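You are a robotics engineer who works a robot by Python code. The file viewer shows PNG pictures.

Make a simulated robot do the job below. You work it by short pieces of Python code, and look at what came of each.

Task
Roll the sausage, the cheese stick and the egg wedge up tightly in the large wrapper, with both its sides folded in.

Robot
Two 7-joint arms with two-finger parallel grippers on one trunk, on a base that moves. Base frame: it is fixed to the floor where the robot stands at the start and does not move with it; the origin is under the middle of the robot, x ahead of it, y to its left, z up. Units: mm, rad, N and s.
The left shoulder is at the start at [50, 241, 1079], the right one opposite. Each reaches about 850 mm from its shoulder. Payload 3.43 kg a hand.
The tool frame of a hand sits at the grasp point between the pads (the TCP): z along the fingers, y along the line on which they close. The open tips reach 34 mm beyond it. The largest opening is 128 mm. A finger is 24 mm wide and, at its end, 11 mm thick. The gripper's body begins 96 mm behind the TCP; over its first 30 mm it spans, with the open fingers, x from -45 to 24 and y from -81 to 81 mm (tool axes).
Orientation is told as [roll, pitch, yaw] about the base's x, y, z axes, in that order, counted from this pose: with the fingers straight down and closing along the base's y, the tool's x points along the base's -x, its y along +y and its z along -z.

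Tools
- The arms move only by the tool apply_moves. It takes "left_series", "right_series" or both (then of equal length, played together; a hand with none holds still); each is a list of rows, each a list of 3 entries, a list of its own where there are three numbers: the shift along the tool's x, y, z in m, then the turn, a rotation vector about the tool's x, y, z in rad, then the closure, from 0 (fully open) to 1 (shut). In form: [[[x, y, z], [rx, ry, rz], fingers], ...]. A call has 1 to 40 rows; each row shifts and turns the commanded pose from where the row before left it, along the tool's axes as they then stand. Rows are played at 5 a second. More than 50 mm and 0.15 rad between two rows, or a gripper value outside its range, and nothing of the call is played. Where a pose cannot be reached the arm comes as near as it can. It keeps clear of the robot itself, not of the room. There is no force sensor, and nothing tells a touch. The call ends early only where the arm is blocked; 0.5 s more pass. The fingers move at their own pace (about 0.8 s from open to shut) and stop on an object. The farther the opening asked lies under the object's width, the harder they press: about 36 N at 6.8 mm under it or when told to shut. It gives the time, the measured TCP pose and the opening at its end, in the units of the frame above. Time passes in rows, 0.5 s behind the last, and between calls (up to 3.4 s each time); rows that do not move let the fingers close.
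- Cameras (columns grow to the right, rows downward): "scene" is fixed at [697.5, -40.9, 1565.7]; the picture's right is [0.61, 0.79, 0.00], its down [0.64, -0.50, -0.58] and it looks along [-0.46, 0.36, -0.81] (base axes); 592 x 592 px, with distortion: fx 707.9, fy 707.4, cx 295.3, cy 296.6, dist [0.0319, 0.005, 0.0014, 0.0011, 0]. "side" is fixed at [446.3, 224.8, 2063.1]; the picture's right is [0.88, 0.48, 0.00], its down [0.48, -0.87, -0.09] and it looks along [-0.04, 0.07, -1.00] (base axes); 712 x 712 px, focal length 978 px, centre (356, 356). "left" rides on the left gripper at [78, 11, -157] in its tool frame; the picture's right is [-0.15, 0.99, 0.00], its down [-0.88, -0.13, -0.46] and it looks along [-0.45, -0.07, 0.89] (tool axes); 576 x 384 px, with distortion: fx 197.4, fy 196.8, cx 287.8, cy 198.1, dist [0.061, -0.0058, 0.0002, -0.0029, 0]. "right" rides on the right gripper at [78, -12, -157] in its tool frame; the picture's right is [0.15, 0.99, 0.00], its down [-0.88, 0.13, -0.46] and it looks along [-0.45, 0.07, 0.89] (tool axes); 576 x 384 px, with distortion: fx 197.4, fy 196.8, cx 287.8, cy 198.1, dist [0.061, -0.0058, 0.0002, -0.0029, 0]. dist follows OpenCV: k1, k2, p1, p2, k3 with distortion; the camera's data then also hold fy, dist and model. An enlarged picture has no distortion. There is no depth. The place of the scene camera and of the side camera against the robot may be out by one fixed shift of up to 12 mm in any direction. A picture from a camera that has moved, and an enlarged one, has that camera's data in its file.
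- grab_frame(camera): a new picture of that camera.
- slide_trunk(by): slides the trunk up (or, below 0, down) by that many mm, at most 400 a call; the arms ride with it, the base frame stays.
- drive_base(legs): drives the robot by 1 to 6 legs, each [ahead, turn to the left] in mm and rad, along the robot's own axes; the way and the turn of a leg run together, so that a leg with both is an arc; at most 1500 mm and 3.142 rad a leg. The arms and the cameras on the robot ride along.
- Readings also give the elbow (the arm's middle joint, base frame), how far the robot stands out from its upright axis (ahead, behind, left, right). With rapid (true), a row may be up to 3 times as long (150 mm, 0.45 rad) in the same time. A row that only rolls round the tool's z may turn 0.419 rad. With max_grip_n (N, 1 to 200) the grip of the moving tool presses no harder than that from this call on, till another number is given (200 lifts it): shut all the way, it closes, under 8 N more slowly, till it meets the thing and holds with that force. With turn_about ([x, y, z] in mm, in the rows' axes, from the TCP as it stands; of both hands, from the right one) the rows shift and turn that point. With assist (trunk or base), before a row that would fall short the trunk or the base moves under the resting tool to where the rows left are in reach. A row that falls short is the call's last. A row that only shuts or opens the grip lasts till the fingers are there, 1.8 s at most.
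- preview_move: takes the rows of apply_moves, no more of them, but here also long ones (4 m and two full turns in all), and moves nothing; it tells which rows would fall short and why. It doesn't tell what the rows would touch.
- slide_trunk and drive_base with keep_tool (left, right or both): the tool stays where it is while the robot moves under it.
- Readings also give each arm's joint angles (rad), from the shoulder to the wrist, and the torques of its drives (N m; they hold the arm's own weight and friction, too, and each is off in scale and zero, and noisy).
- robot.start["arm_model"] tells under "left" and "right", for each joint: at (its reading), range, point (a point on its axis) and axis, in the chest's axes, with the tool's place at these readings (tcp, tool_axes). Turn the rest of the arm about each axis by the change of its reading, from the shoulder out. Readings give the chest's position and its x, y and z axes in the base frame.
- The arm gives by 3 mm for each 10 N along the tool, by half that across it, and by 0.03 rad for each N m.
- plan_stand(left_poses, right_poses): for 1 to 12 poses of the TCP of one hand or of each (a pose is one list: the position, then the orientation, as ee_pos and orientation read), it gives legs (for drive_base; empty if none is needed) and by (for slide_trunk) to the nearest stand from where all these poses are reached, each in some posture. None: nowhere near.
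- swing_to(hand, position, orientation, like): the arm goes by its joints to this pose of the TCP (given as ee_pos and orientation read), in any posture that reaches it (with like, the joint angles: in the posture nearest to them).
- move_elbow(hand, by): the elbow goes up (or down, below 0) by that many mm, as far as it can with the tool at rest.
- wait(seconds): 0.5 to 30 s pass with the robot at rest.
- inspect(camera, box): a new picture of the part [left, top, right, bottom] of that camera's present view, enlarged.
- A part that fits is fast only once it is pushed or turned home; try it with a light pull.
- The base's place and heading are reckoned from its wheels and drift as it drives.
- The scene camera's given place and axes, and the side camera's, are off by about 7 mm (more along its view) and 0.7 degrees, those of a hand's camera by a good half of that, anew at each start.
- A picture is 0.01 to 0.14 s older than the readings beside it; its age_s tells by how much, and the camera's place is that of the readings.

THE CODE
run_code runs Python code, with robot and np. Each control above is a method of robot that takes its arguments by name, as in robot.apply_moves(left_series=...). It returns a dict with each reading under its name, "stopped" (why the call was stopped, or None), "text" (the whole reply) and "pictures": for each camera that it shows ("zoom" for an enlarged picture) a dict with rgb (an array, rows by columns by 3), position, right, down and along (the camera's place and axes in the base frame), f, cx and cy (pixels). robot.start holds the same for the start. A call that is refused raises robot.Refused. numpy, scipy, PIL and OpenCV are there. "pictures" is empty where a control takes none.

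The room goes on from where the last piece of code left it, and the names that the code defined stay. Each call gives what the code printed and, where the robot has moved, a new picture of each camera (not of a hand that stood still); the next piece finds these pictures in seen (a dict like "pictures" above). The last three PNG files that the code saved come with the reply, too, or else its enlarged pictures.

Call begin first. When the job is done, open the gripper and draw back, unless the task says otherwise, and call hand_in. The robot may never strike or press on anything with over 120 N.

Request:
begin()

```text
The code runs in /workdir/runs/start0.
t: 0.0
left_ee_pos: [373.7, 482.0, 1091.9]
left_orientation: [0.0, -0.001, -0.001]
left_finger_gap: 128.0
left_joint angles: [2.115, -0.195, 1.429, 1.503, 1.04, 1.827, 1.726]
left_joint torques: [9.19, -2.85, -4.92, -2.12, -0.05, 0.01, 0.05]
left_elbow: [310.2, 200.3, 1240.4]
right_ee_pos: [302.3, 37.2, 1027.6]
right_orientation: [-0.001, -0.002, 0.0]
right_finger_gap: 128.1
right_joint angles: [1.749, 0.033, -1.126, 1.765, -1.29, 1.969, -1.312]
right_joint torques: [8.61, 0.48, 5.37, -0.23, -0.21, 0.15, 0.0]
right_elbow: [352.6, -231.9, 1140.7]
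trunk travel left (down, up): [-250.0, 151.0]
robot x, y, heading: [2.1, -0.0, 0.002]
stands out: [419.0, 280.0, 563.0, 301.0]
chest position: [0.1, -0.1, 1078.5]
chest axes: [[1.0, 0.0, 0.0], [0.0, 1.0, 0.0], [0.0, 0.0, 1.0]]
at 0 s; pictures: scene, right, left, side
```

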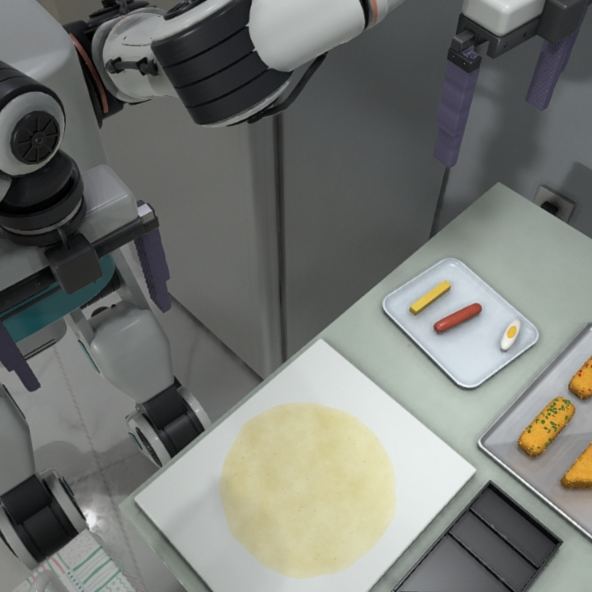

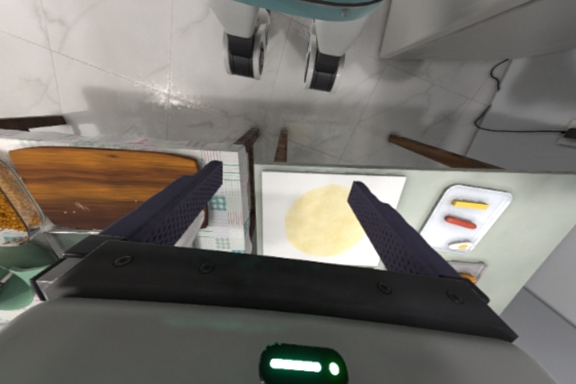

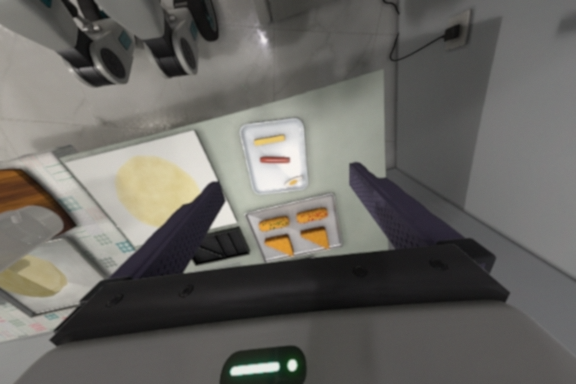

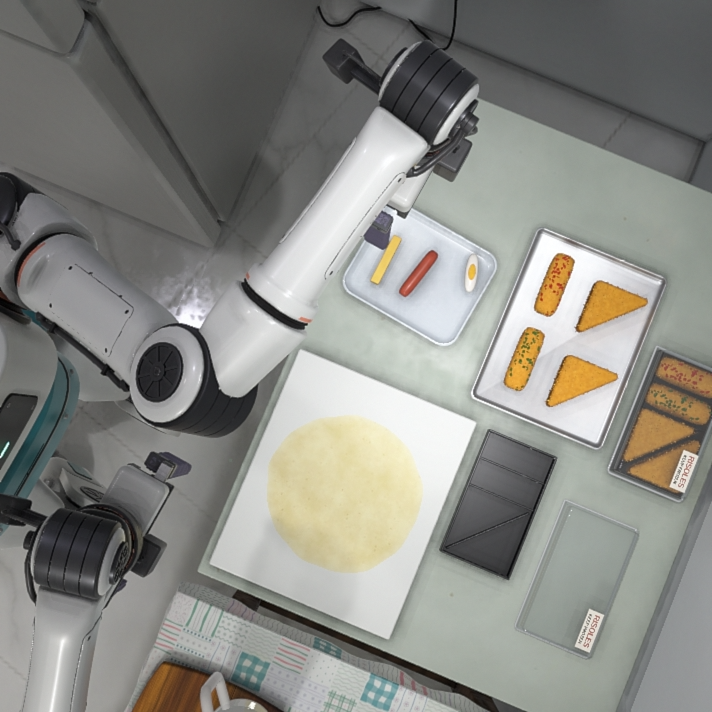

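```python
import json
s=robot.start
print({k:(v if k not in('pictures','text') else '..') for k,v in s.items()})
for c,p in s['pictures'].items():
    print(c,{k:(v if k!='rgb' else v.shape) for k,v in p.items()})
r=robot.inspect(camera='side',box=[190,330,500,640])
r2=robot.inspect(camera='side',box=[330,190,510,370])
r3=robot.inspect(camera='scene',box=[120,330,480,592])
for x in (r,r2,r3):
    print({k:(v if k!='rgb' else v.shape) for k,v in x['pictures']['zoom'].items()})
```

```text
{'stopped': None, 'text': '..', 't': 0.0, 'left_ee_pos': [373.7, 482.0, 1091.9], 'left_orientation': [0.0, -0.001, -0.001], 'left_finger_gap': 128.0, 'left_joint angles': [2.115, -0.195, 1.429, 1.503, 1.04, 1.827, 1.726], 'left_joint torques': [9.19, -2.85, -4.92, -2.12, -0.05, 0.01, 0.05], 'left_elbow': [310.2, 200.3, 1240.4], 'right_ee_pos': [302.3, 37.2, 1027.6], 'right_orientation': [-0.001, -0.002, 0.0], 'right_finger_gap': 128.1, 'right_joint angles': [1.749, 0.033, -1.126, 1.765, -1.29, 1.969, -1.312], 'right_joint torques': [8.61, 0.48, 5.37, -0.23, -0.21, 0.15, 0.0], 'right_elbow': [352.6, -231.9, 1140.7], 'trunk travel left (down, up)': [-250.0, 151.0], 'robot x, y, heading': [2.1, -0.0, 0.002], 'stands out': [419.0, 280.0, 563.0, 301.0], 'chest position': [0.1, -0.1, 1078.5], 'chest axes': [[1.0, 0.0, 0.0], [0.0, 1.0, 0.0], [0.0, 0.0, 1.0]], 'pictures': '..', 'arm_model': {'left': {'at': [2.11534, -0.19548, 1.42942, 1.50203, 1.03952, 1.82701, 1.72543], 'range': [[-1.15192, 2.96706], [-0.40143, 2.56563], [-2.56563, 2.56563], [0.03491, 2.51327], [-2.86234, 2.86234], [-2.00713, 2.00713], [-3.00197, 3.00197]], 'point': [[50.0, 176.8, 0.0], [50.0, 241.2, 0.0], [128.0, 223.1, 47.3], [311.9, 200.3, 161.9], [342.9, 286.9, 196.2], [373.3, 481.8, 248.1], [373.4, 481.8, 193.1]], 'axis':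 [[0.0, -1.0, 0.0], [-0.5181, 0.0, 0.8553], [-0.839, 0.1943, -0.5082], [-0.5363, -0.1382, 0.8326], [-0.149, -0.9555, -0.2545], [-0.988, 0.1547, -0.0022], [-0.0024, -0.0008, 1.0]], 'slides': [False, False, False, False, False, False, False], 'tcp': [373.8, 482.0, 12.1], 'tool_axes': [[-1.0, 0.0007, -0.0024], [0.0007, 1.0, 0.0008], [0.0024, 0.0008, -1.0]]}, 'right': {'at': [1.74812, 0.03246, -1.12521, 1.76366, -1.29015, 1.96873, -1.31301], 'range': [[-1.15192, 2.96706], [-0.40143, 2.56563], [-2.56563, 2.56563], [0.03491, 2.51327], [-2.86234, 2.86234], [-2.00713, 2.00713], [-3.00197, 3.00197]], 'point': [[50.0, -176.7, 0.0], [50.0, -241.1, 0.0], [141.5, -244.2, 16.4], [354.0, -233.2, 63.3], [350.6, -144.8, 105.6], [302.7, 37.1, 184.6], [302.7, 37.1, 129.6]], 'axis': [[0.0, -1.0, 0.0], [0.1765, 0.0, -0.9843], [0.9838, -0.0325, 0.1764], [-0.173, -0.4307, 0.8858], [-0.2349, 0.8914, 0.3876], [-0.967, -0.2548, 0.0], [0.0, 0.0, -1.0]], 'slides': [False, False, False, False, False, False, False], 'tcp': [302.7, 37.1, -51.4], 'tool_axes': [[-1.0, 0.0002, 0.0], [0.0002, 1.0, 0.0], [0.0, 0.0, -1.0]]}}}
scene {'position': array([ 697.5,  -40.9, 1565.7]), 'right': array([0.6117, 0.7911, 0.    ]), 'down': array([ 0.6427, -0.4969, -0.5831]), 'along': array([-0.4613,  0.3567, -0.8124]), 'f': 707.9, 'cx': 295.3, 'cy': 296.6, 'fy': 707.4, 'dist': array([0.0319, 0.005 , 0.0014, 0.0011, 0.    ]), 'model': 'radial', 'age_s': 0.025, 'rgb': (592, 592, 3)}
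right {'position': array([ 225.1,   26.6, 1184.4]), 'right': array([-1.469e-01,  9.891e-01,  4.000e-04]), 'down': array([0.8802, 0.1306, 0.4563]), 'along': array([ 0.4513,  0.0674, -0.8898]), 'f': 197.4, 'cx': 287.8, 'cy': 198.1, 'fy': 196.8, 'dist': array([ 0.061 , -0.0058,  0.0002, -0.0029,  0.    ]), 'model': 'radial', 'age_s': 0.049, 'rgb': (384, 576, 3)}
left {'position': array([ 296.3,  493.2, 1247. ]), 'right': array([0.1478, 0.989 , 0.0023]), 'down': array([ 0.8789, -0.1324,  0.4583]), 'along': array([ 0.4536, -0.0656, -0.8888]), 'f': 197.4, 'cx': 287.8, 'cy': 198.1, 'fy': 196.8, 'dist': array([ 0.061 , -0.0058,  0.0002, -0.0029,  0.    ]), 'model': 'radial', 'age_s': 0.05, 'rgb': (384, 576, 3)}
side {'position': array([ 446.3,  224.8, 2063.1]), 'right': array([0.8756, 0.4829, 0.    ]), 'down': array([ 0.4812, -0.8725, -0.0852]), 'along': array([-0.0412,  0.0746, -0.9964]), 'f': 978.1, 'cx': 356.0, 'cy': 356.0, 'age_s': 0.037, 'rgb': (712, 712, 3)}
{'position': array([ 446.3,  224.8, 2063.1]), 'right': array([0.8756, 0.4829, 0.    ]), 'down': array([ 0.4812, -0.8725, -0.0852]), 'along': array([-0.0412,  0.0746, -0.9964]), 'f': 2246.5, 'cx': 381.3, 'cy': 59.7, 'age_s': 0.037, 'rgb': (712, 712, 3)}
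{'position': array([ 446.3,  224.8, 2063.1]), 'right': array([0.8756, 0.4829, 0.    ]), 'down': array([ 0.4812, -0.8725, -0.0852]), 'along': array([-0.0412,  0.0746, -0.9964]), 'f': 3868.9, 'cx': 102.8, 'cy': 656.6, 'age_s': 0.037, 'rgb': (712, 712, 3)}
{'position': array([ 697.5,  -40.9, 1565.7]), 'right': array([0.6117, 0.7911, 0.    ]), 'down': array([ 0.6427, -0.4969, -0.5831]), 'along': array([-0.4613,  0.3567, -0.8124]), 'f': 1167.0, 'cx': 288.5, 'cy': 103.2, 'age_s': 0.025, 'rgb': (592, 592, 3)}
at 0 s; pictures: 002_zoom.png, 003_zoom.png, 004_zoom.png
```

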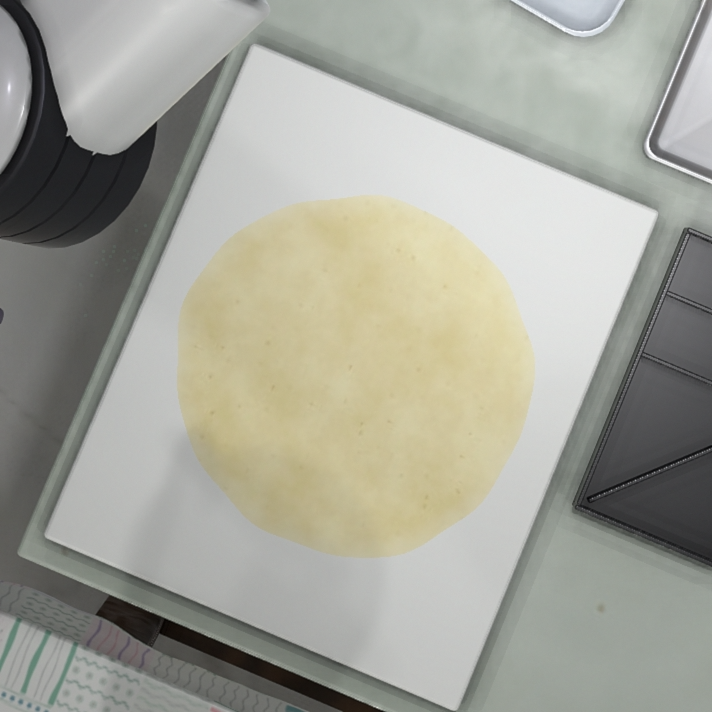

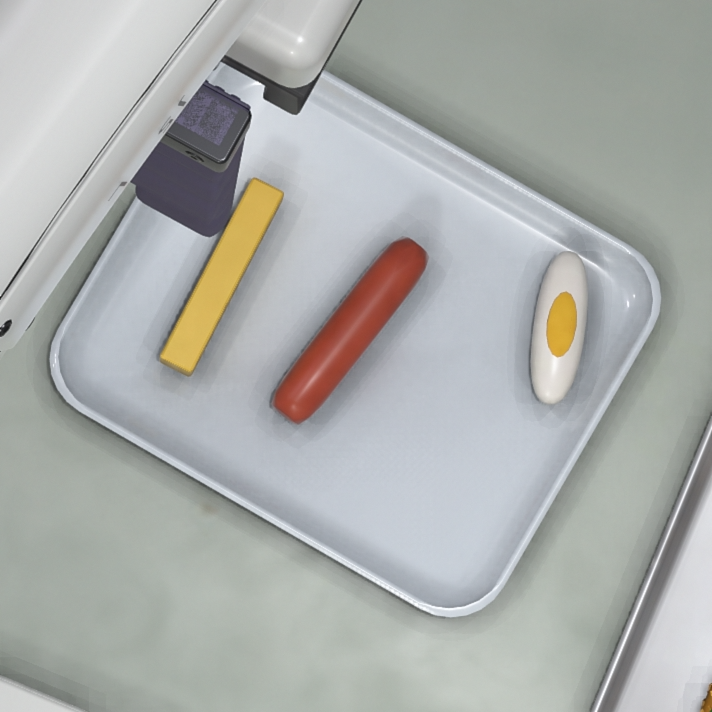

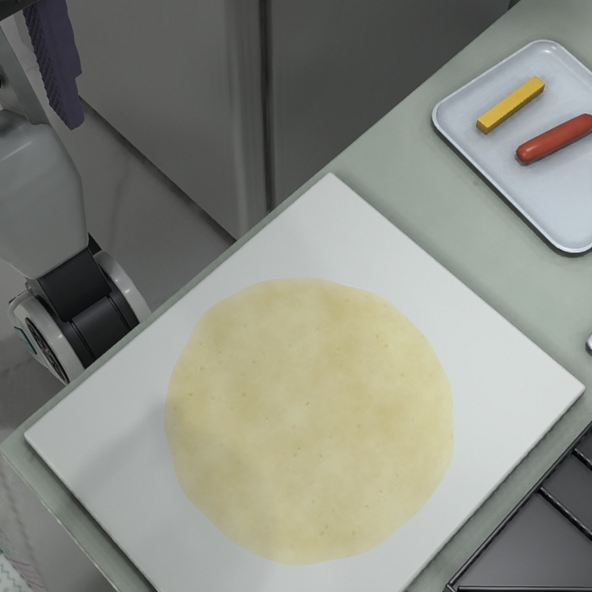

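```python
import cv2
from PIL import Image
from scipy.spatial.transform import Rotation as Rot
def ray(p,u,v):
    if 'dist' in p:
        K=np.array([[p['f'],0,p['cx']],[0,p.get('fy',p['f']),p['cy']],[0,0,1]])
        x,y=cv2.undistortPoints(np.array([[[u,v]]],float),K,np.array(p['dist']))[0,0]
    else:
        x=(u-p['cx'])/p['f']; y=(v-p['cy'])/p['f']
    d=np.array(p['along'])+x*np.array(p['right'])+y*np.array(p['down'])
    return np.array(p['position'],float),d/np.linalg.norm(d)
def onz(p,u,v,z):
    o,d=ray(p,u,v); return o+d*(z-o[2])/d[2]
def proj(p,X):
    X=np.atleast_2d(np.array(X,float))-np.array(p['position'])
    c=np.stack([X@np.array(p['right']),X@np.array(p['down']),X@np.array(p['along'])],1)
    K=np.array([[p['f'],0,p['cx']],[0,p.get('fy',p['f']),p['cy']],[0,0,1]])
    uv,_=cv2.projectPoints(c,np.zeros(3),np.zeros(3),K,np.array(p.get('dist',np.zeros(5)),float))
    return uv[:,0,:]
def tri(obs):
    A=np.zeros((3,3));b=np.zeros(3);R=[]
    for p,u,v in obs:
        o,d=ray(p,u,v);M=np.eye(3)-np.outer(d,d);A+=M;b+=M@o;R.append((o,M))
    X=np.linalg.solve(A,b)
    return X,[round(float(np.linalg.norm(M@(X-o))),1) for o,M in R]
Z1=r['pictures']['zoom'];Z2=r2['pictures']['zoom'];Z3=r3['pictures']['zoom']
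print(tri([(Z1,252,44),(Z3,331,173)]))
print(tri([(Z1,658,211),(Z3,584,387)]))
print(tri([(Z1,45,536),(Z3,25,435)]))
print('table corner',tri([(Z1,18,552),(Z3,1,446)]))
print('sausage end',tri([(Z2,290,408),(Z3,524,154)]))
print('cheese',tri([(Z2,176,365),(Z3,482,124)]))
a=robot.inspect(camera='left',box=[0,130,240,370])
a=robot.inspect(camera='right',box=[0,100,280,330])
```

```text
(array([322.69625434, 292.90699142, 771.92169674]), [0.7, 0.7])
(array([573.3207278 , 321.41692498, 773.75260427]), [0.5, 0.5])
(array([355.8357991 , -10.05360441, 762.57115799]), [0.8, 0.8])
table corner (array([346.00800174, -27.55299474, 748.4156603 ]), [0.2, 0.2])
sausage end (array([407.19515357, 423.89417401, 779.37889024]), [0.7, 0.7])
cheese (array([366.13372867, 417.45081672, 780.29455505]), [1.6, 1.6])
at 0 s; pictures: 005_zoom.png, 006_zoom.png
```

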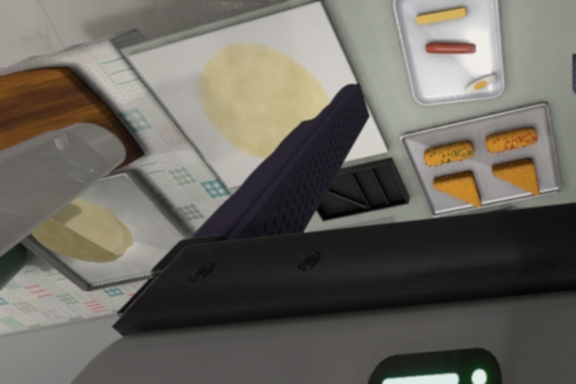

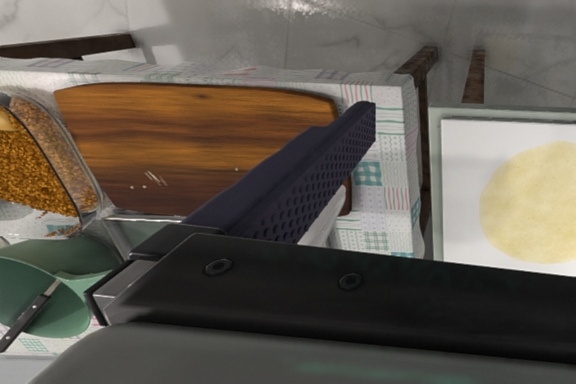

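```python
import pickle, time
from scipy.spatial.transform import Slerp
R0=np.diag([-1.,1.,-1.])
def rpy2R(o): return Rot.from_euler('xyz',o).as_matrix()@R0
def R2rpy(R): return Rot.from_matrix(R@R0).as_euler('xyz')
last=dict(robot.start)
def meas(h,r=None):
    r=r or last
    return np.array(r[h+'_ee_pos'],float),rpy2R(r[h+'_orientation'])
cmd={h:[*meas(h),0.0] for h in('left','right')}
def sync(h):
    p,R=meas(h);cmd[h][0]=p;cmd[h][1]=R
def upd(r):
    for k,v in r.items():
        if k not in('pictures',): last[k]=v
    return r
def interp(a,b,n):
    (p0,Ra,g0),(p1,Rb,g1)=a,b
    rv=Rot.from_matrix(Ra.T@Rb).as_rotvec()
    return [(p0+(p1-p0)*t,Ra@Rot.from_rotvec(rv*t).as_matrix(),g0+(g1-g0)*t) for t in np.arange(1,n+1)/n]
def nsteps(a,b,step,rstep):
    return max(1,int(np.ceil(np.linalg.norm(a[0]-b[0])/step)),int(np.ceil(np.linalg.norm(Rot.from_matrix(a[1].T@b[1]).as_rotvec())/rstep)))
def torows(c,poses):
    rows=[];p,R,_=c
    for q,S,g in poses:
        rows.append([(R.T@(q-p)/1000).tolist(),Rot.from_matrix(R.T@S).as_rotvec().tolist(),float(np.clip(g,0,1))]);p,R=q,S
    return rows
def status(h):
    p,R=meas(h);c=cmd[h]
    print(h,'pos',p.round(1),'rpy',np.round(last[h+'_orientation'],3),'gap',last[h+'_finger_gap'],'err',(p-c[0]).round(1),np.round(Rot.from_matrix(R@c[1].T).as_rotvec(),3))
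def play(left=None,right=None,quiet=False,**kw):
    D={h:v for h,v in(('left',left),('right',right)) if v}
    n=max(len(v) for v in D.values())
    for h in D: D[h]=list(D[h])+[D[h][-1]]*(n-len(D[h]))
    for i in range(0,n,40):
        a={h+'_series':torows(cmd[h],D[h][i:i+40]) for h in D}
        r=upd(robot.apply_moves(**a,**kw))
        for h in D: cmd[h]=list(D[h][i:i+40][-1])
        if r['stopped']:
            print('STOPPED',r['stopped'],r['text'])
            for h in D: status(h)
            raise RuntimeError('stopped')
    if not quiet:
        for h in D: status(h)
    return r
def line(h,p=None,R=None,g=None,step=40,rstep=0.13,frm=None):
    a=frm or cmd[h]
    b=(a[0] if p is None else np.array(p,float),a[1] if R is None else R,a[2] if g is None else g)
    return interp(a,b,nsteps(a,b,step,rstep))
def go(h,p=None,R=None,g=None,step=40,rstep=0.13,**kw):
    return play(**{h:line(h,p,R,g,step,rstep)},**kw)
def prev(h,poses):
    r=robot.preview_move(**{h+'_series':torows(cmd[h],poses)})
    return r['text']
P0=robot.start['pictures']
print(onz(P0['left'],35,277,760))
print(prev('right',line('right',[400,-250,1100])))
r=go('right',[400,-250,1100])
print(r['text'])
```

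```text
[ 703.51429925 -367.28833048  760.        ]
every row is in reach
right pos [ 399.2 -249.8 1101.6] rpy [ 0.005  0.002 -0.001] gap 128.1 err [-0.8  0.2  1.6] [ 0.006  0.004 -0.001]
t: 2.1
left_ee_pos: [373.7, 482.1, 1091.7]
left_orientation: [0.0, -0.001, -0.001]
left_finger_gap: 128.0
left_joint angles: [2.115, -0.195, 1.429, 1.503, 1.04, 1.827, 1.726]
left_joint torques: [9.27, -3.22, -4.5, -2.31, -0.05, -0.03, 0.05]
left_elbow: [310.2, 200.3, 1240.4]
right_ee_pos: [399.2, -249.8, 1101.6]
right_orientation: [0.005, 0.002, -0.001]
right_finger_gap: 128.1
right_joint angles: [2.365, 0.84, -1.787, 1.689, -0.991, 1.883, -2.255]
right_joint torques: [7.7, -3.6, 4.85, -1.64, -0.31, 0.23, 0.03]
right_elbow: [206.8, -459.0, 1234.3]
right joints allow a turn about the tool's z of: [5.585, -0.698]
trunk travel left (down, up): [-250.0, 151.0]
robot x, y, heading: [2.1, -0.0, 0.002]
stands out: [448.0, 280.0, 563.0, 526.0]
chest position: [0.1, 0.1, 1078.7]
chest axes: [[1.0, 0.0, 0.0], [0.0, 1.0, -0.0002], [0.0, 0.0002, 1.0]]
at 2 s; pictures: scene, right, side
```

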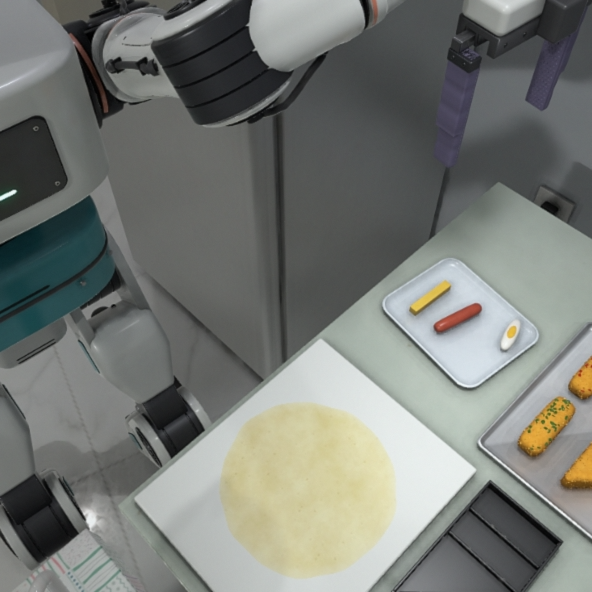

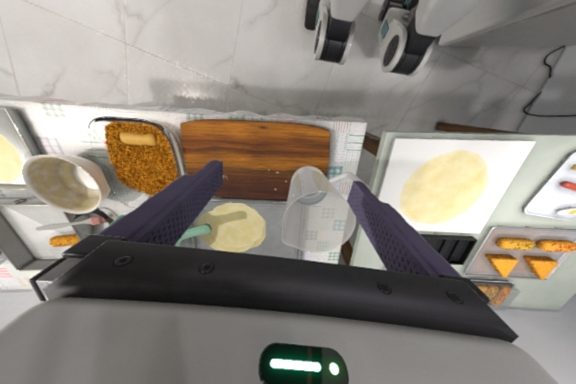

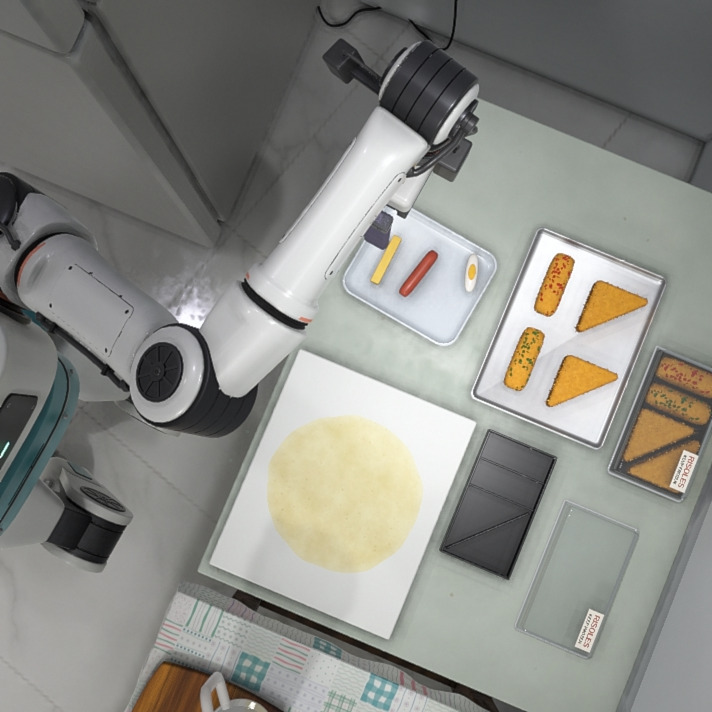

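```python
a=robot.inspect(camera='right',box=[150,130,390,290])
b=robot.inspect(camera='right',box=[0,90,240,290])
pr=seen['right']
for uv in [(232,205),(232,252),(266,226),(200,230)]: print(onz(pr,*uv,760).round(0))
for uv in [(400,205),(487,170),(465,152),(425,222)]: print(onz(pr,*uv,765).round(0))
print('jug',onz(pr,310,185,760).round(0))
```

```text
[ 618. -377.  760.]
[ 794. -373.  760.]
[ 678. -274.  760.]
[ 719. -469.  760.]
[547.  94. 765.]
[420. 263. 765.]
[385. 186. 765.]
[591. 187. 765.]
jug [ 525. -168.  760.]
at 2 s; pictures: 010_zoom.png, 011_zoom.png
```

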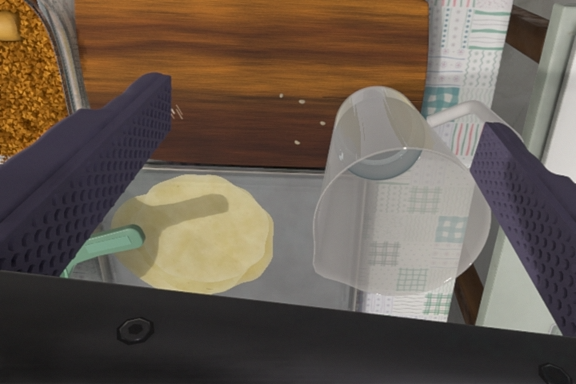

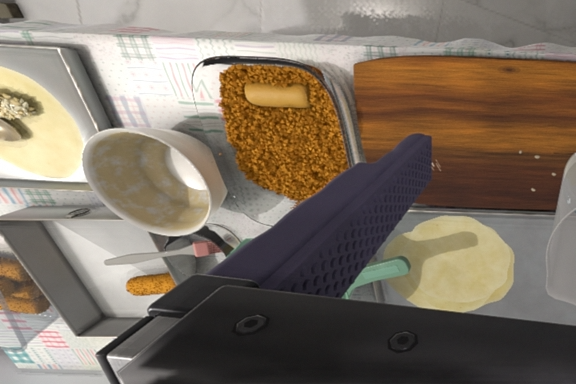

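```python
J1=a['pictures']['zoom']
r=go('right',[300,-150,1130])
J2=robot.inspect(camera='right',box=[150,160,360,300])['pictures']['zoom']
J3=robot.inspect(camera='side',box=[150,592,270,712])['pictures']['zoom']
```

```text
right pos [ 299.8 -149.2 1129.6] rpy [-0.004 -0.004  0.   ] gap 128.1 err [-0.2  0.8 -0.4] [-0.003 -0.002 -0.   ]
at 3 s; pictures: scene, right, side, 013_zoom.png, 014_zoom.png
```

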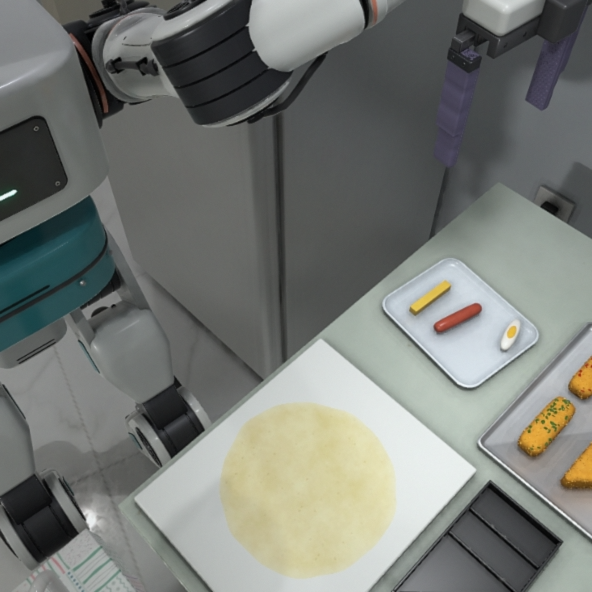

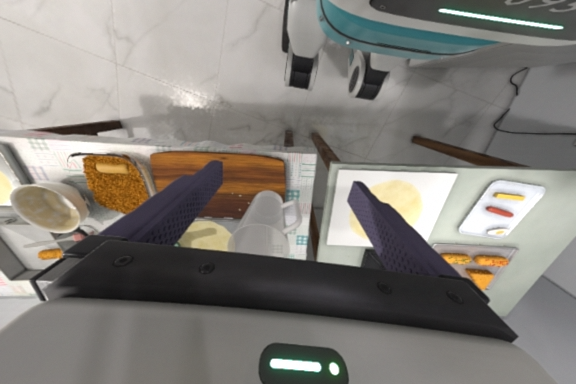

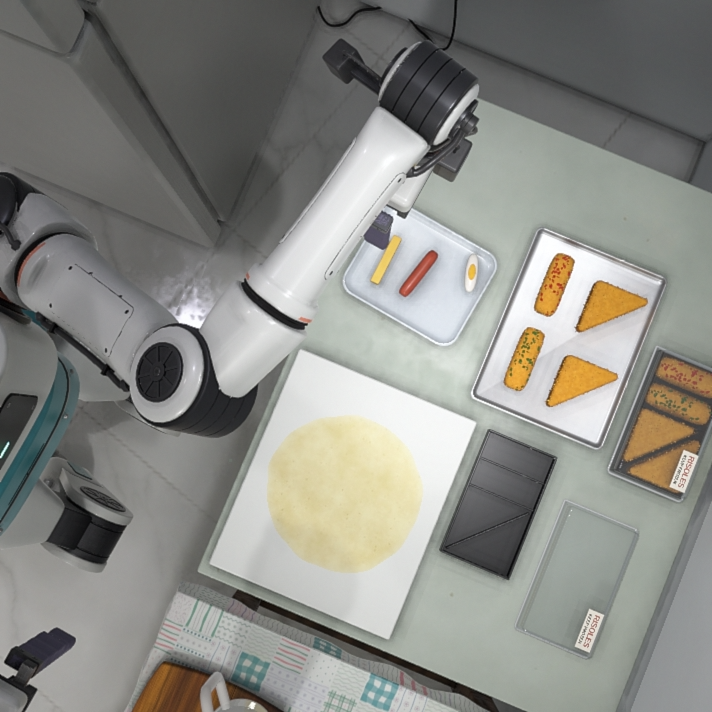

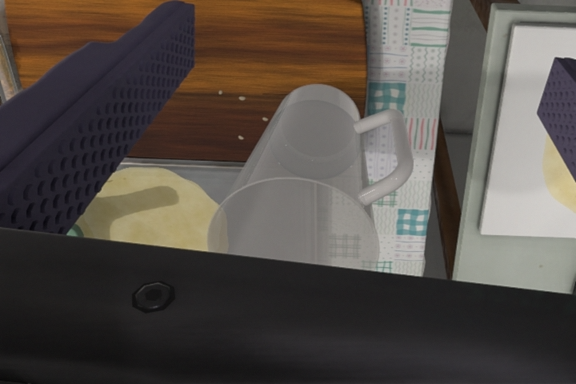

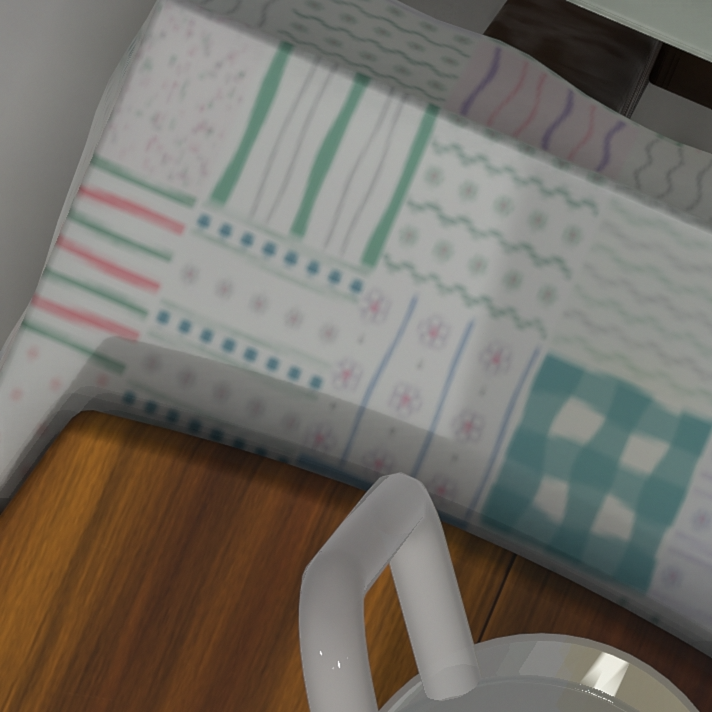

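```python
print('handle low',tri([(J1,428,120),(J2,357,127),(J3,450,690)]))
print('rim near',tri([(J1,392,147),(J2,293,178)]))
print('rim left',tri([(J1,314,235),(J2,209,243)]))
print('rim right',tri([(J1,490,222),(J2,379,248)]))
def Rd(yaw=0,pitch=0,roll=0): return rpy2R([roll,pitch,yaw])
calib=[]
def zoom(cam,box):
    r=robot.inspect(camera=cam,box=[int(x) for x in box]); upd(r); return r['pictures']['zoom']
def snapcal(h):
    r=robot.grab_frame(camera=h); upd(r)
    p=r['pictures'][h]
    z=zoom(h,[120,40,456,264])
    calib.append(dict(h=h,pose=meas(h),full=p,zoom=z))
S_ref=zoom('side',[190,330,500,640])
C_ref=zoom('scene',[120,330,480,592])
for p,R in [([480,155,930],Rd(0)),([480,155,880],Rd(-0.8)),([470,155,880],Rd(0.7))]:
    print(prev('left',line('left',p,R)))
    go('left',p,R); snapcal('left')
```

```text
handle low (array([ 469.3315863 , -140.16441518,  843.5978762 ]), [3.8, 2.2, 6.0])
rim near (array([ 463.56072511, -189.64859167,  942.33780511]), [3.2, 3.2])
rim left (array([ 523.34530694, -242.1653707 ,  967.01046945]), [4.9, 4.9])
rim right (array([ 493.88080732, -118.26212044,  976.56275115]), [0.7, 0.7])
left hand would fall short: row 5, 6, 7, 8, 9, 10 (row 5: the arm would meet the robot's body; short by 25.0 mm and 0.0 rad; another posture of the arm reaches the last pose; with assist the robot looks for a place from which the rows are in reach)
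left pos [ 419.1  341.2 1020.6] rpy [ 0.004 -0.001  0.   ] gap 128.0 err [-60.9 186.2  90.6] [ 0.004 -0.001  0.   ]
every row is in reach
left pos [418.7 339.2 971.1] rpy [-0.002 -0.001 -0.803] gap 128.0 err [-61.3 184.2  91.1] [-0.002  0.001 -0.003]
every row is in reach
left pos [409.4 340.7 970.8] rpy [ 0.001 -0.004  0.66 ] gap 128.0 err [-60.6 185.7  90.8] [ 0.003 -0.002 -0.04 ]
at 11 s; pictures: scene, left, side, 021_zoom.png, 025_zoom.png, 029_zoom.png
```

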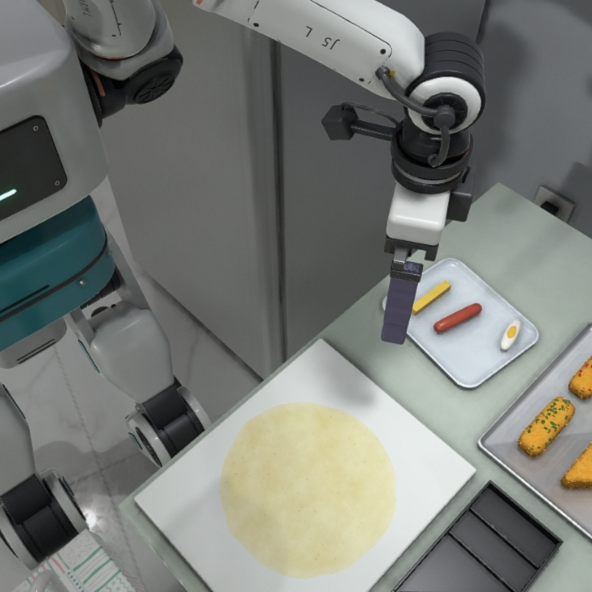

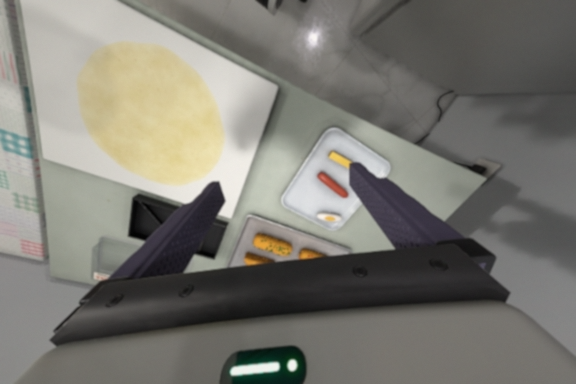

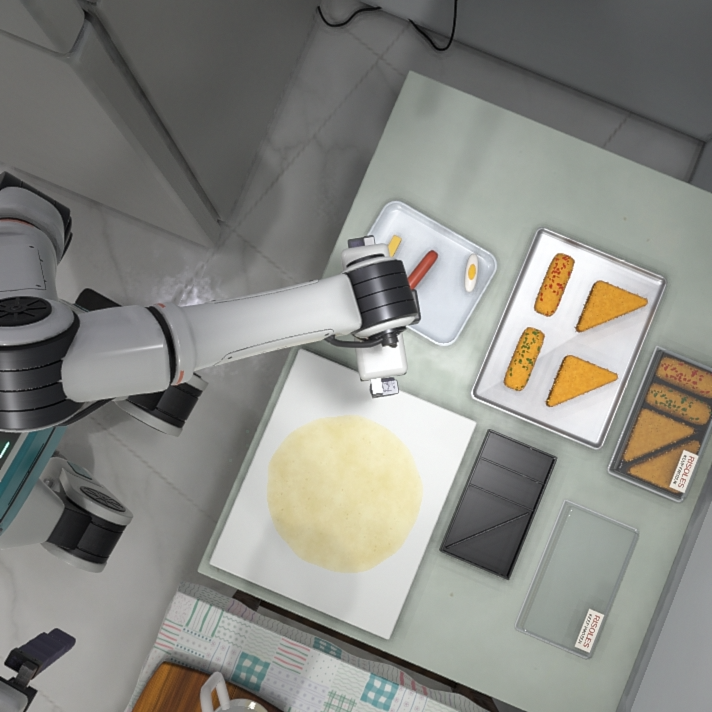

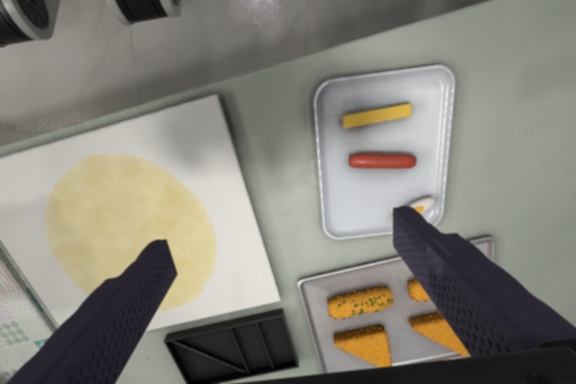

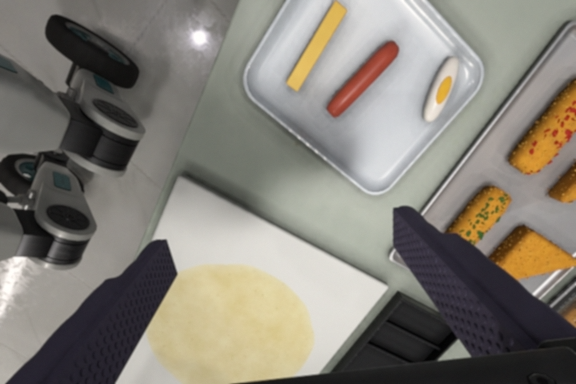

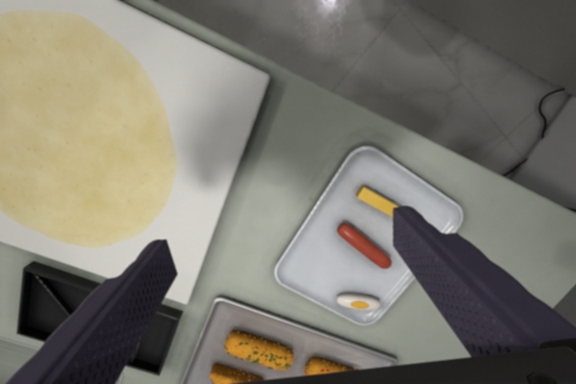

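```python
from scipy.optimize import least_squares
AM=robot.start['arm_model']
def fk(h,q,chest=None):
    m=AM[h];chest=np.array(last['chest position'] if chest is None else chest,float)
    T=np.eye(4);pts=[];axs=[]
    for i in range(7):
        a=np.array(m['axis'][i]);a=a/np.linalg.norm(a);pt=np.array(m['point'][i])
        pts.append(T[:3,:3]@pt+T[:3,3]+chest);axs.append(T[:3,:3]@a)
        Ri=Rot.from_rotvec(a*(q[i]-m['at'][i])).as_matrix()
        Ti=np.eye(4);Ti[:3,:3]=Ri;Ti[:3,3]=pt-Ri@pt
        T=T@Ti
    return T[:3,:3]@np.array(m['tcp'])+T[:3,3]+chest,T[:3,:3]@np.array(m['tool_axes']).T,np.array(pts),np.array(axs)
def ik(h,p,R,q0,w=0.5,chest=None):
    rg=np.array(AM[h]['range']);q0=np.clip(np.array(q0,float),rg[:,0]+.03,rg[:,1]-.03)
    def f(q):
        pp,RR,_,_=fk(h,q,chest)
        return np.r_[pp-p,300*Rot.from_matrix(RR@R.T).as_rotvec(),w*(q-q0)]
    s=least_squares(f,q0,bounds=(rg[:,0]+.02,rg[:,1]-.02))
    return s.x,float(np.linalg.norm(s.fun[:6])),fk(h,s.x,chest)[2][3]
for h in('left','right'):
    q=last[h+'_joint angles'];p,R,pts,_=fk(h,q);print(h,q,p.round(1),last[h+'_ee_pos'],R2rpy(R).round(3),pts[3].round(0),last[h+'_elbow'])
sync('left')
_play=play
def play(left=None,right=None,quiet=False,tol=8,check=True,**kw):
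    D={h:v for h,v in(('left',left),('right',right)) if v}
    n=max(len(v) for v in D.values())
    for h in D: D[h]=list(D[h])+[D[h][-1]]*(n-len(D[h]))
    for i in range(0,n,40):
        a={h+'_series':torows(cmd[h],D[h][i:i+40]) for h in D}
        if check:
            t=robot.preview_move(**a)['text']
            if 'every row is in reach' not in t: raise RuntimeError('preview: '+t)
        r=upd(robot.apply_moves(**a,**kw))
        for h in D: cmd[h]=list(D[h][i:i+40][-1])
        bad=[h for h in D if np.linalg.norm(meas(h)[0]-cmd[h][0])>tol]
        if r['stopped'] or bad or 'short' in r['text']:
            print('PROBLEM',r['stopped'],r['text'])
            for h in D: status(h);sync(h)
            raise RuntimeError('stopped')
    if not quiet:
        for h in D: status(h)
    return r
for q0 in ([2.365,0.84,1.787,1.689,0.991,1.883,2.255],[1.5,0.5,1.2,1.4,1.2,1.6,1.5]):
  for P in ([420,340,980],[470,155,900],[470,155,800],[400,450,800]):
    q,e,el=ik('left',np.array(P,float),Rd(0),q0);print(P,q.round(2),round(e,1),el.round(0))
for P in ([470,155,900],[470,155,800]):
    q,e,el=ik('right',np.array(P,float),Rd(0),[1.749, 0.033, -1.126, 1.765, -1.29, 1.969, -1.312]);print(P,q.round(2),round(e,1),el.round(0))
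```

```text
left [2.632, -0.325, 2.506, 1.874, 0.616, 1.086, 3.009] [409.3 341.1 971.3] [409.4, 340.7, 970.8] [ 0.003 -0.002  0.661] [ 209.  153. 1332.] [210.0, 151.6, 1328.8]
right [2.499, 0.684, -1.665, 1.887, -0.724, 1.805, -1.868] [ 300.7 -149.8 1129.5] [300.0, -149.6, 1129.8] [-0.    -0.    -0.001] [ 203. -422. 1281.] [205.4, -420.1, 1281.8]
[420, 340, 980] [ 2.57 -0.38  2.42  1.82  0.7   1.17  2.3 ] 0.0 [ 222.  138. 1318.]
[470, 155, 900] [ 2.2  -0.38  2.55  1.32  0.83  1.36  2.66] 99.8 [ 295.  136. 1240.]
[470, 155, 800] [ 1.98 -0.38  2.55  1.32  0.95  1.17  2.59] 99.9 [ 324.  136. 1182.]
[400, 450, 800] [ 2.03 -0.15  2.23  1.8   1.18  0.94  1.77] 0.0 [ 333.  211. 1206.]
[420, 340, 980] [ 1.68 -0.38  1.27  1.61  1.44  1.99  1.87] 58.4 [ 343.  143. 1118.]
[470, 155, 900] [ 2.2  -0.38  2.55  1.32  0.83  1.36  2.66] 99.8 [ 295.  136. 1240.]
[470, 155, 800] [ 1.98 -0.38  2.55  1.32  0.95  1.17  2.59] 99.9 [ 324.  136. 1182.]
[400, 450, 800] [ 1.44 -0.35  1.57  1.8   1.7   1.56  1.69] 0.0 [ 346.  154. 1042.]
[470, 155, 900] [ 1.64 -0.37 -1.44  0.78 -1.6   1.69 -1.99] 0.0 [ 331. -109. 1102.]
[470, 155, 800] [ 1.46 -0.37 -1.56  0.79 -1.68  1.53 -1.99] 0.0 [ 331. -111. 1049.]
at 11 s; pictures: none, as the robot has not moved
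```

```python
for q0 in ([2.365,0.84,-1.787,1.689,-0.991,1.883,-2.255],[1.75,0.4,-1.3,1.7,-1.2,1.8,-1.4],[1.75,0.4,-1.3,1.7,-1.2,1.8,1.4]):
  for P in ([420,340,980],[470,155,900],[470,155,800],[400,450,800]):
    q,e,el=ik('left',np.array(P,float),Rd(0),q0);print(P,q.round(2),round(e,1),el.round(0))
print(robot.plan_stand(left_poses=[[470,155,800,0,0,0],[400,450,800,0,0,0]],right_poses=[[470,155,800,0,0,0],[470,260,800,0,0,0]]))
```

```text
[420, 340, 980] [ 2.21  1.11 -1.93  1.82 -1.25  1.72 -2.46] 0.0 [ 178.  511. 1166.]
[470, 155, 900] [ 1.96  0.6  -1.92  1.7  -1.26  1.42 -2.11] 0.0 [ 300.  399. 1176.]
[470, 155, 800] [ 1.78  0.58 -1.99  1.71 -1.43  1.25 -2.07] 0.0 [ 315.  396. 1129.]
[400, 450, 800] [ 1.97  1.39 -2.16  1.8  -1.55  1.36 -2.75] 0.0 [ 121.  543. 1098.]
[420, 340, 980] [ 1.71  1.12 -1.3   1.82 -1.41  1.93 -2.41] 0.0 [ 200.  512. 1106.]
[470, 155, 900] [ 1.62  0.63 -1.46  1.7  -1.51  1.7  -2.06] 0.0 [ 312.  408. 1095.]
[470, 155, 800] [ 1.48  0.64 -1.59  1.71 -1.65  1.51 -2.06] 0.0 [ 311.  409. 1057.]
[400, 450, 800] [ 1.45  1.42 -1.58  1.8  -1.62  1.45 -2.75] 0.0 [ 117.  545. 1072.]
[420, 340, 980] [ 2.39  0.8  -2.55  1.22 -0.79  1.61  2.98] 135.5 [ 215.  456. 1233.]
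[470, 155, 900] [ 2.09  0.38 -2.55  1.14 -0.44  1.29  2.98] 176.5 [ 311.  346. 1212.]
[470, 155, 800] [ 1.89  0.43 -2.55  1.2  -0.45  1.03  2.98] 167.4 [ 328.  359. 1155.]
[400, 450, 800] [ 2.14  1.21 -2.55  1.41 -1.11  1.24  2.98] 86.3 [ 160.  527. 1131.]
{'stopped': None, 'text': 'legs: [[0.0, 0.785], [106.1, 0.0], [0.0, -0.524]]\nby: 0.0', 'legs': [[0.0, 0.785], [106.1, 0.0], [0.0, -0.524]], 'by': 0.0, 'pictures': {}}
at 11 s; pictures: scene, side
```

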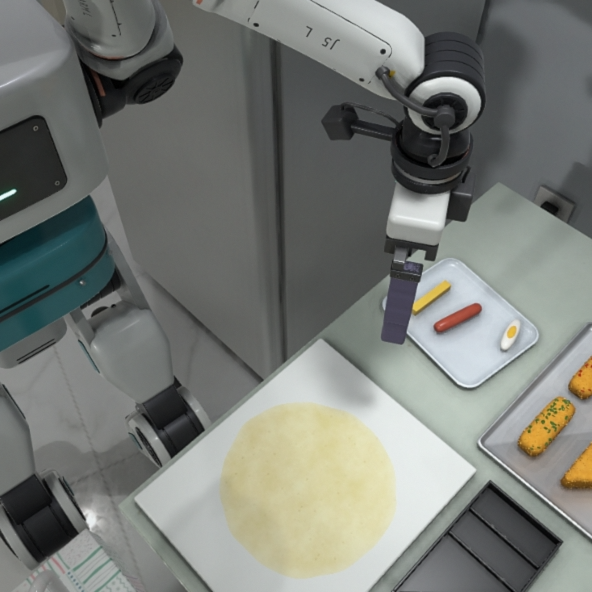

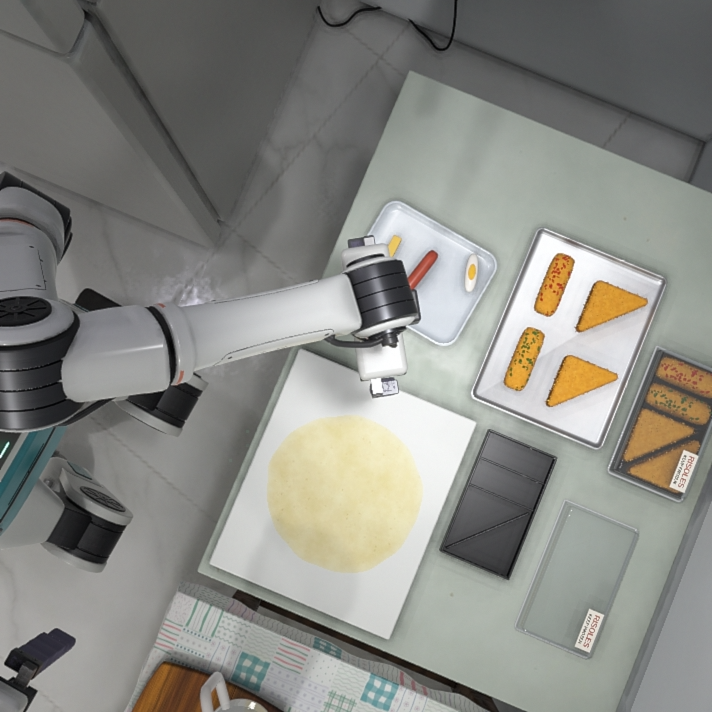

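```python
print('fridge side cam',onz(P0['side'],218,247,0).round(0),onz(P0['side'],222,222,30).round(0),onz(P0['side'],318,28,0).round(0))
print('fridge right cam',onz(P0['right'],385,58,0).round(0),onz(P0['right'],500,58,0).round(0))
print('fridge scene',onz(P0['scene'],270,380,0).round(0),onz(P0['scene'],170,295,0).round(0))
print('wheels',onz(P0['right'],245,76,60).round(0),onz(P0['right'],325,90,60).round(0))
print('legs',[onz(P0['right'],*uv,0).round(0) for uv in[(283,130),(255,130),(392,137)]])
print('table corners',[onz(seen['side'],*uv,752).round(0) for uv in[(198,570),(410,72),(712,193),(625,712)]])
print('wall',onz(P0['left'],395,60,0).round(0))
qa=ik('left',np.array([480,330,1100.]),Rd(0),last['left_joint angles'])[0]
qb=ik('left',np.array([500,230,1100.]),Rd(0),[1.96,0.6,-1.92,1.7,-1.26,1.42,-2.11])[0]
print(qa.round(2),qb.round(2))
for t in np.linspace(0,1,11):
    p,R,pts,_=fk('left',qa+(qb-qa)*t);print(p.round(0),pts[3].round(0),pts[5].round(0))
```

```text
fridge side cam [-10. 442.   0.] [-23. 489.  30.] [-58. 968.   0.]
fridge right cam [  5. 469.   0.] [-55. 997.   0.]
fridge scene [-27. 439.   0.] [-405.  380.    0.]
wheels [ 176. -185.   60.] [175. 206.  60.]
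legs [array([398.,  25.,   0.]), array([ 422., -132.,    0.]), array([348., 650.,   0.])]
table corners [array([346., -26., 752.]), array([267., 703., 752.]), array([710., 753., 752.]), array([925.,  84., 752.])]
wall [ 231. 1059.    0.]
[ 2.64 -0.2   2.55  1.31  0.43  1.5   2.64] [ 2.22  0.58 -1.79  1.25 -1.1   1.87 -2.46]
[ 480.  330. 1100.] [ 213.  192. 1340.] [ 480.  330. 1336.]
[ 377.  503. 1143.] [ 220.  222. 1339.] [ 411.  452. 1371.]
[ 216.  595. 1207.] [ 225.  249. 1337.] [ 311.  526. 1412.]
[  51.  585. 1289.] [ 228.  272. 1333.] [ 208.  544. 1461.]
[ -64.  485. 1374.] [ 231.  291. 1328.] [ 127.  506. 1511.]
[ -91.  330. 1443.] [ 235.  308. 1321.] [  91.  430. 1555.]
[ -21.  173. 1471.] [ 241.  323. 1311.] [ 110.  336. 1582.]
[ 123.   65. 1445.] [ 249.  338. 1298.] [ 182.  250. 1578.]
[ 292.   38. 1360.] [ 258.  355. 1282.] [ 289.  196. 1535.]
[ 432.   99. 1235.] [ 265.  374. 1262.] [ 405.  188. 1452.]
[ 500.  230. 1100.] [ 268.  395. 1239.] [ 500.  230. 1336.]
at 11 s; pictures: none, as the robot has not moved
```

```python
go('left',[470,360,1120],Rd(0))
def swing(h,p,R,like):
    r=upd(robot.swing_to(hand=h,position=[float(x) for x in p],orientation=[float(x) for x in R2rpy(R)],like=[float(x) for x in like]))
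    cmd[h][0]=np.array(p,float);cmd[h][1]=R
    status(h);print(r['stopped'],last[h+'_joint angles'],last[h+'_elbow'],'t',last['t']);return r
tgt=np.array([520,250,1140.])
qb=ik('left',tgt,Rd(0),[1.96,0.6,-1.92,1.7,1.88,-1.42,1.03])[0];print(qb.round(2))
try:
    r=swing('left',tgt,Rd(0),qb)
except robot.Refused as e: print(e)
```

```text
left pos [ 470.1  360.6 1118.6] rpy [0.001 0.005 0.   ] gap 128.0 err [ 0.1  0.6 -1.4] [ 0.001  0.005 -0.   ]
[ 2.24  0.49 -1.8   0.99  2.02 -1.97  0.52]
it found no way there; nothing moved
at 12 s; pictures: scene, left, side
```

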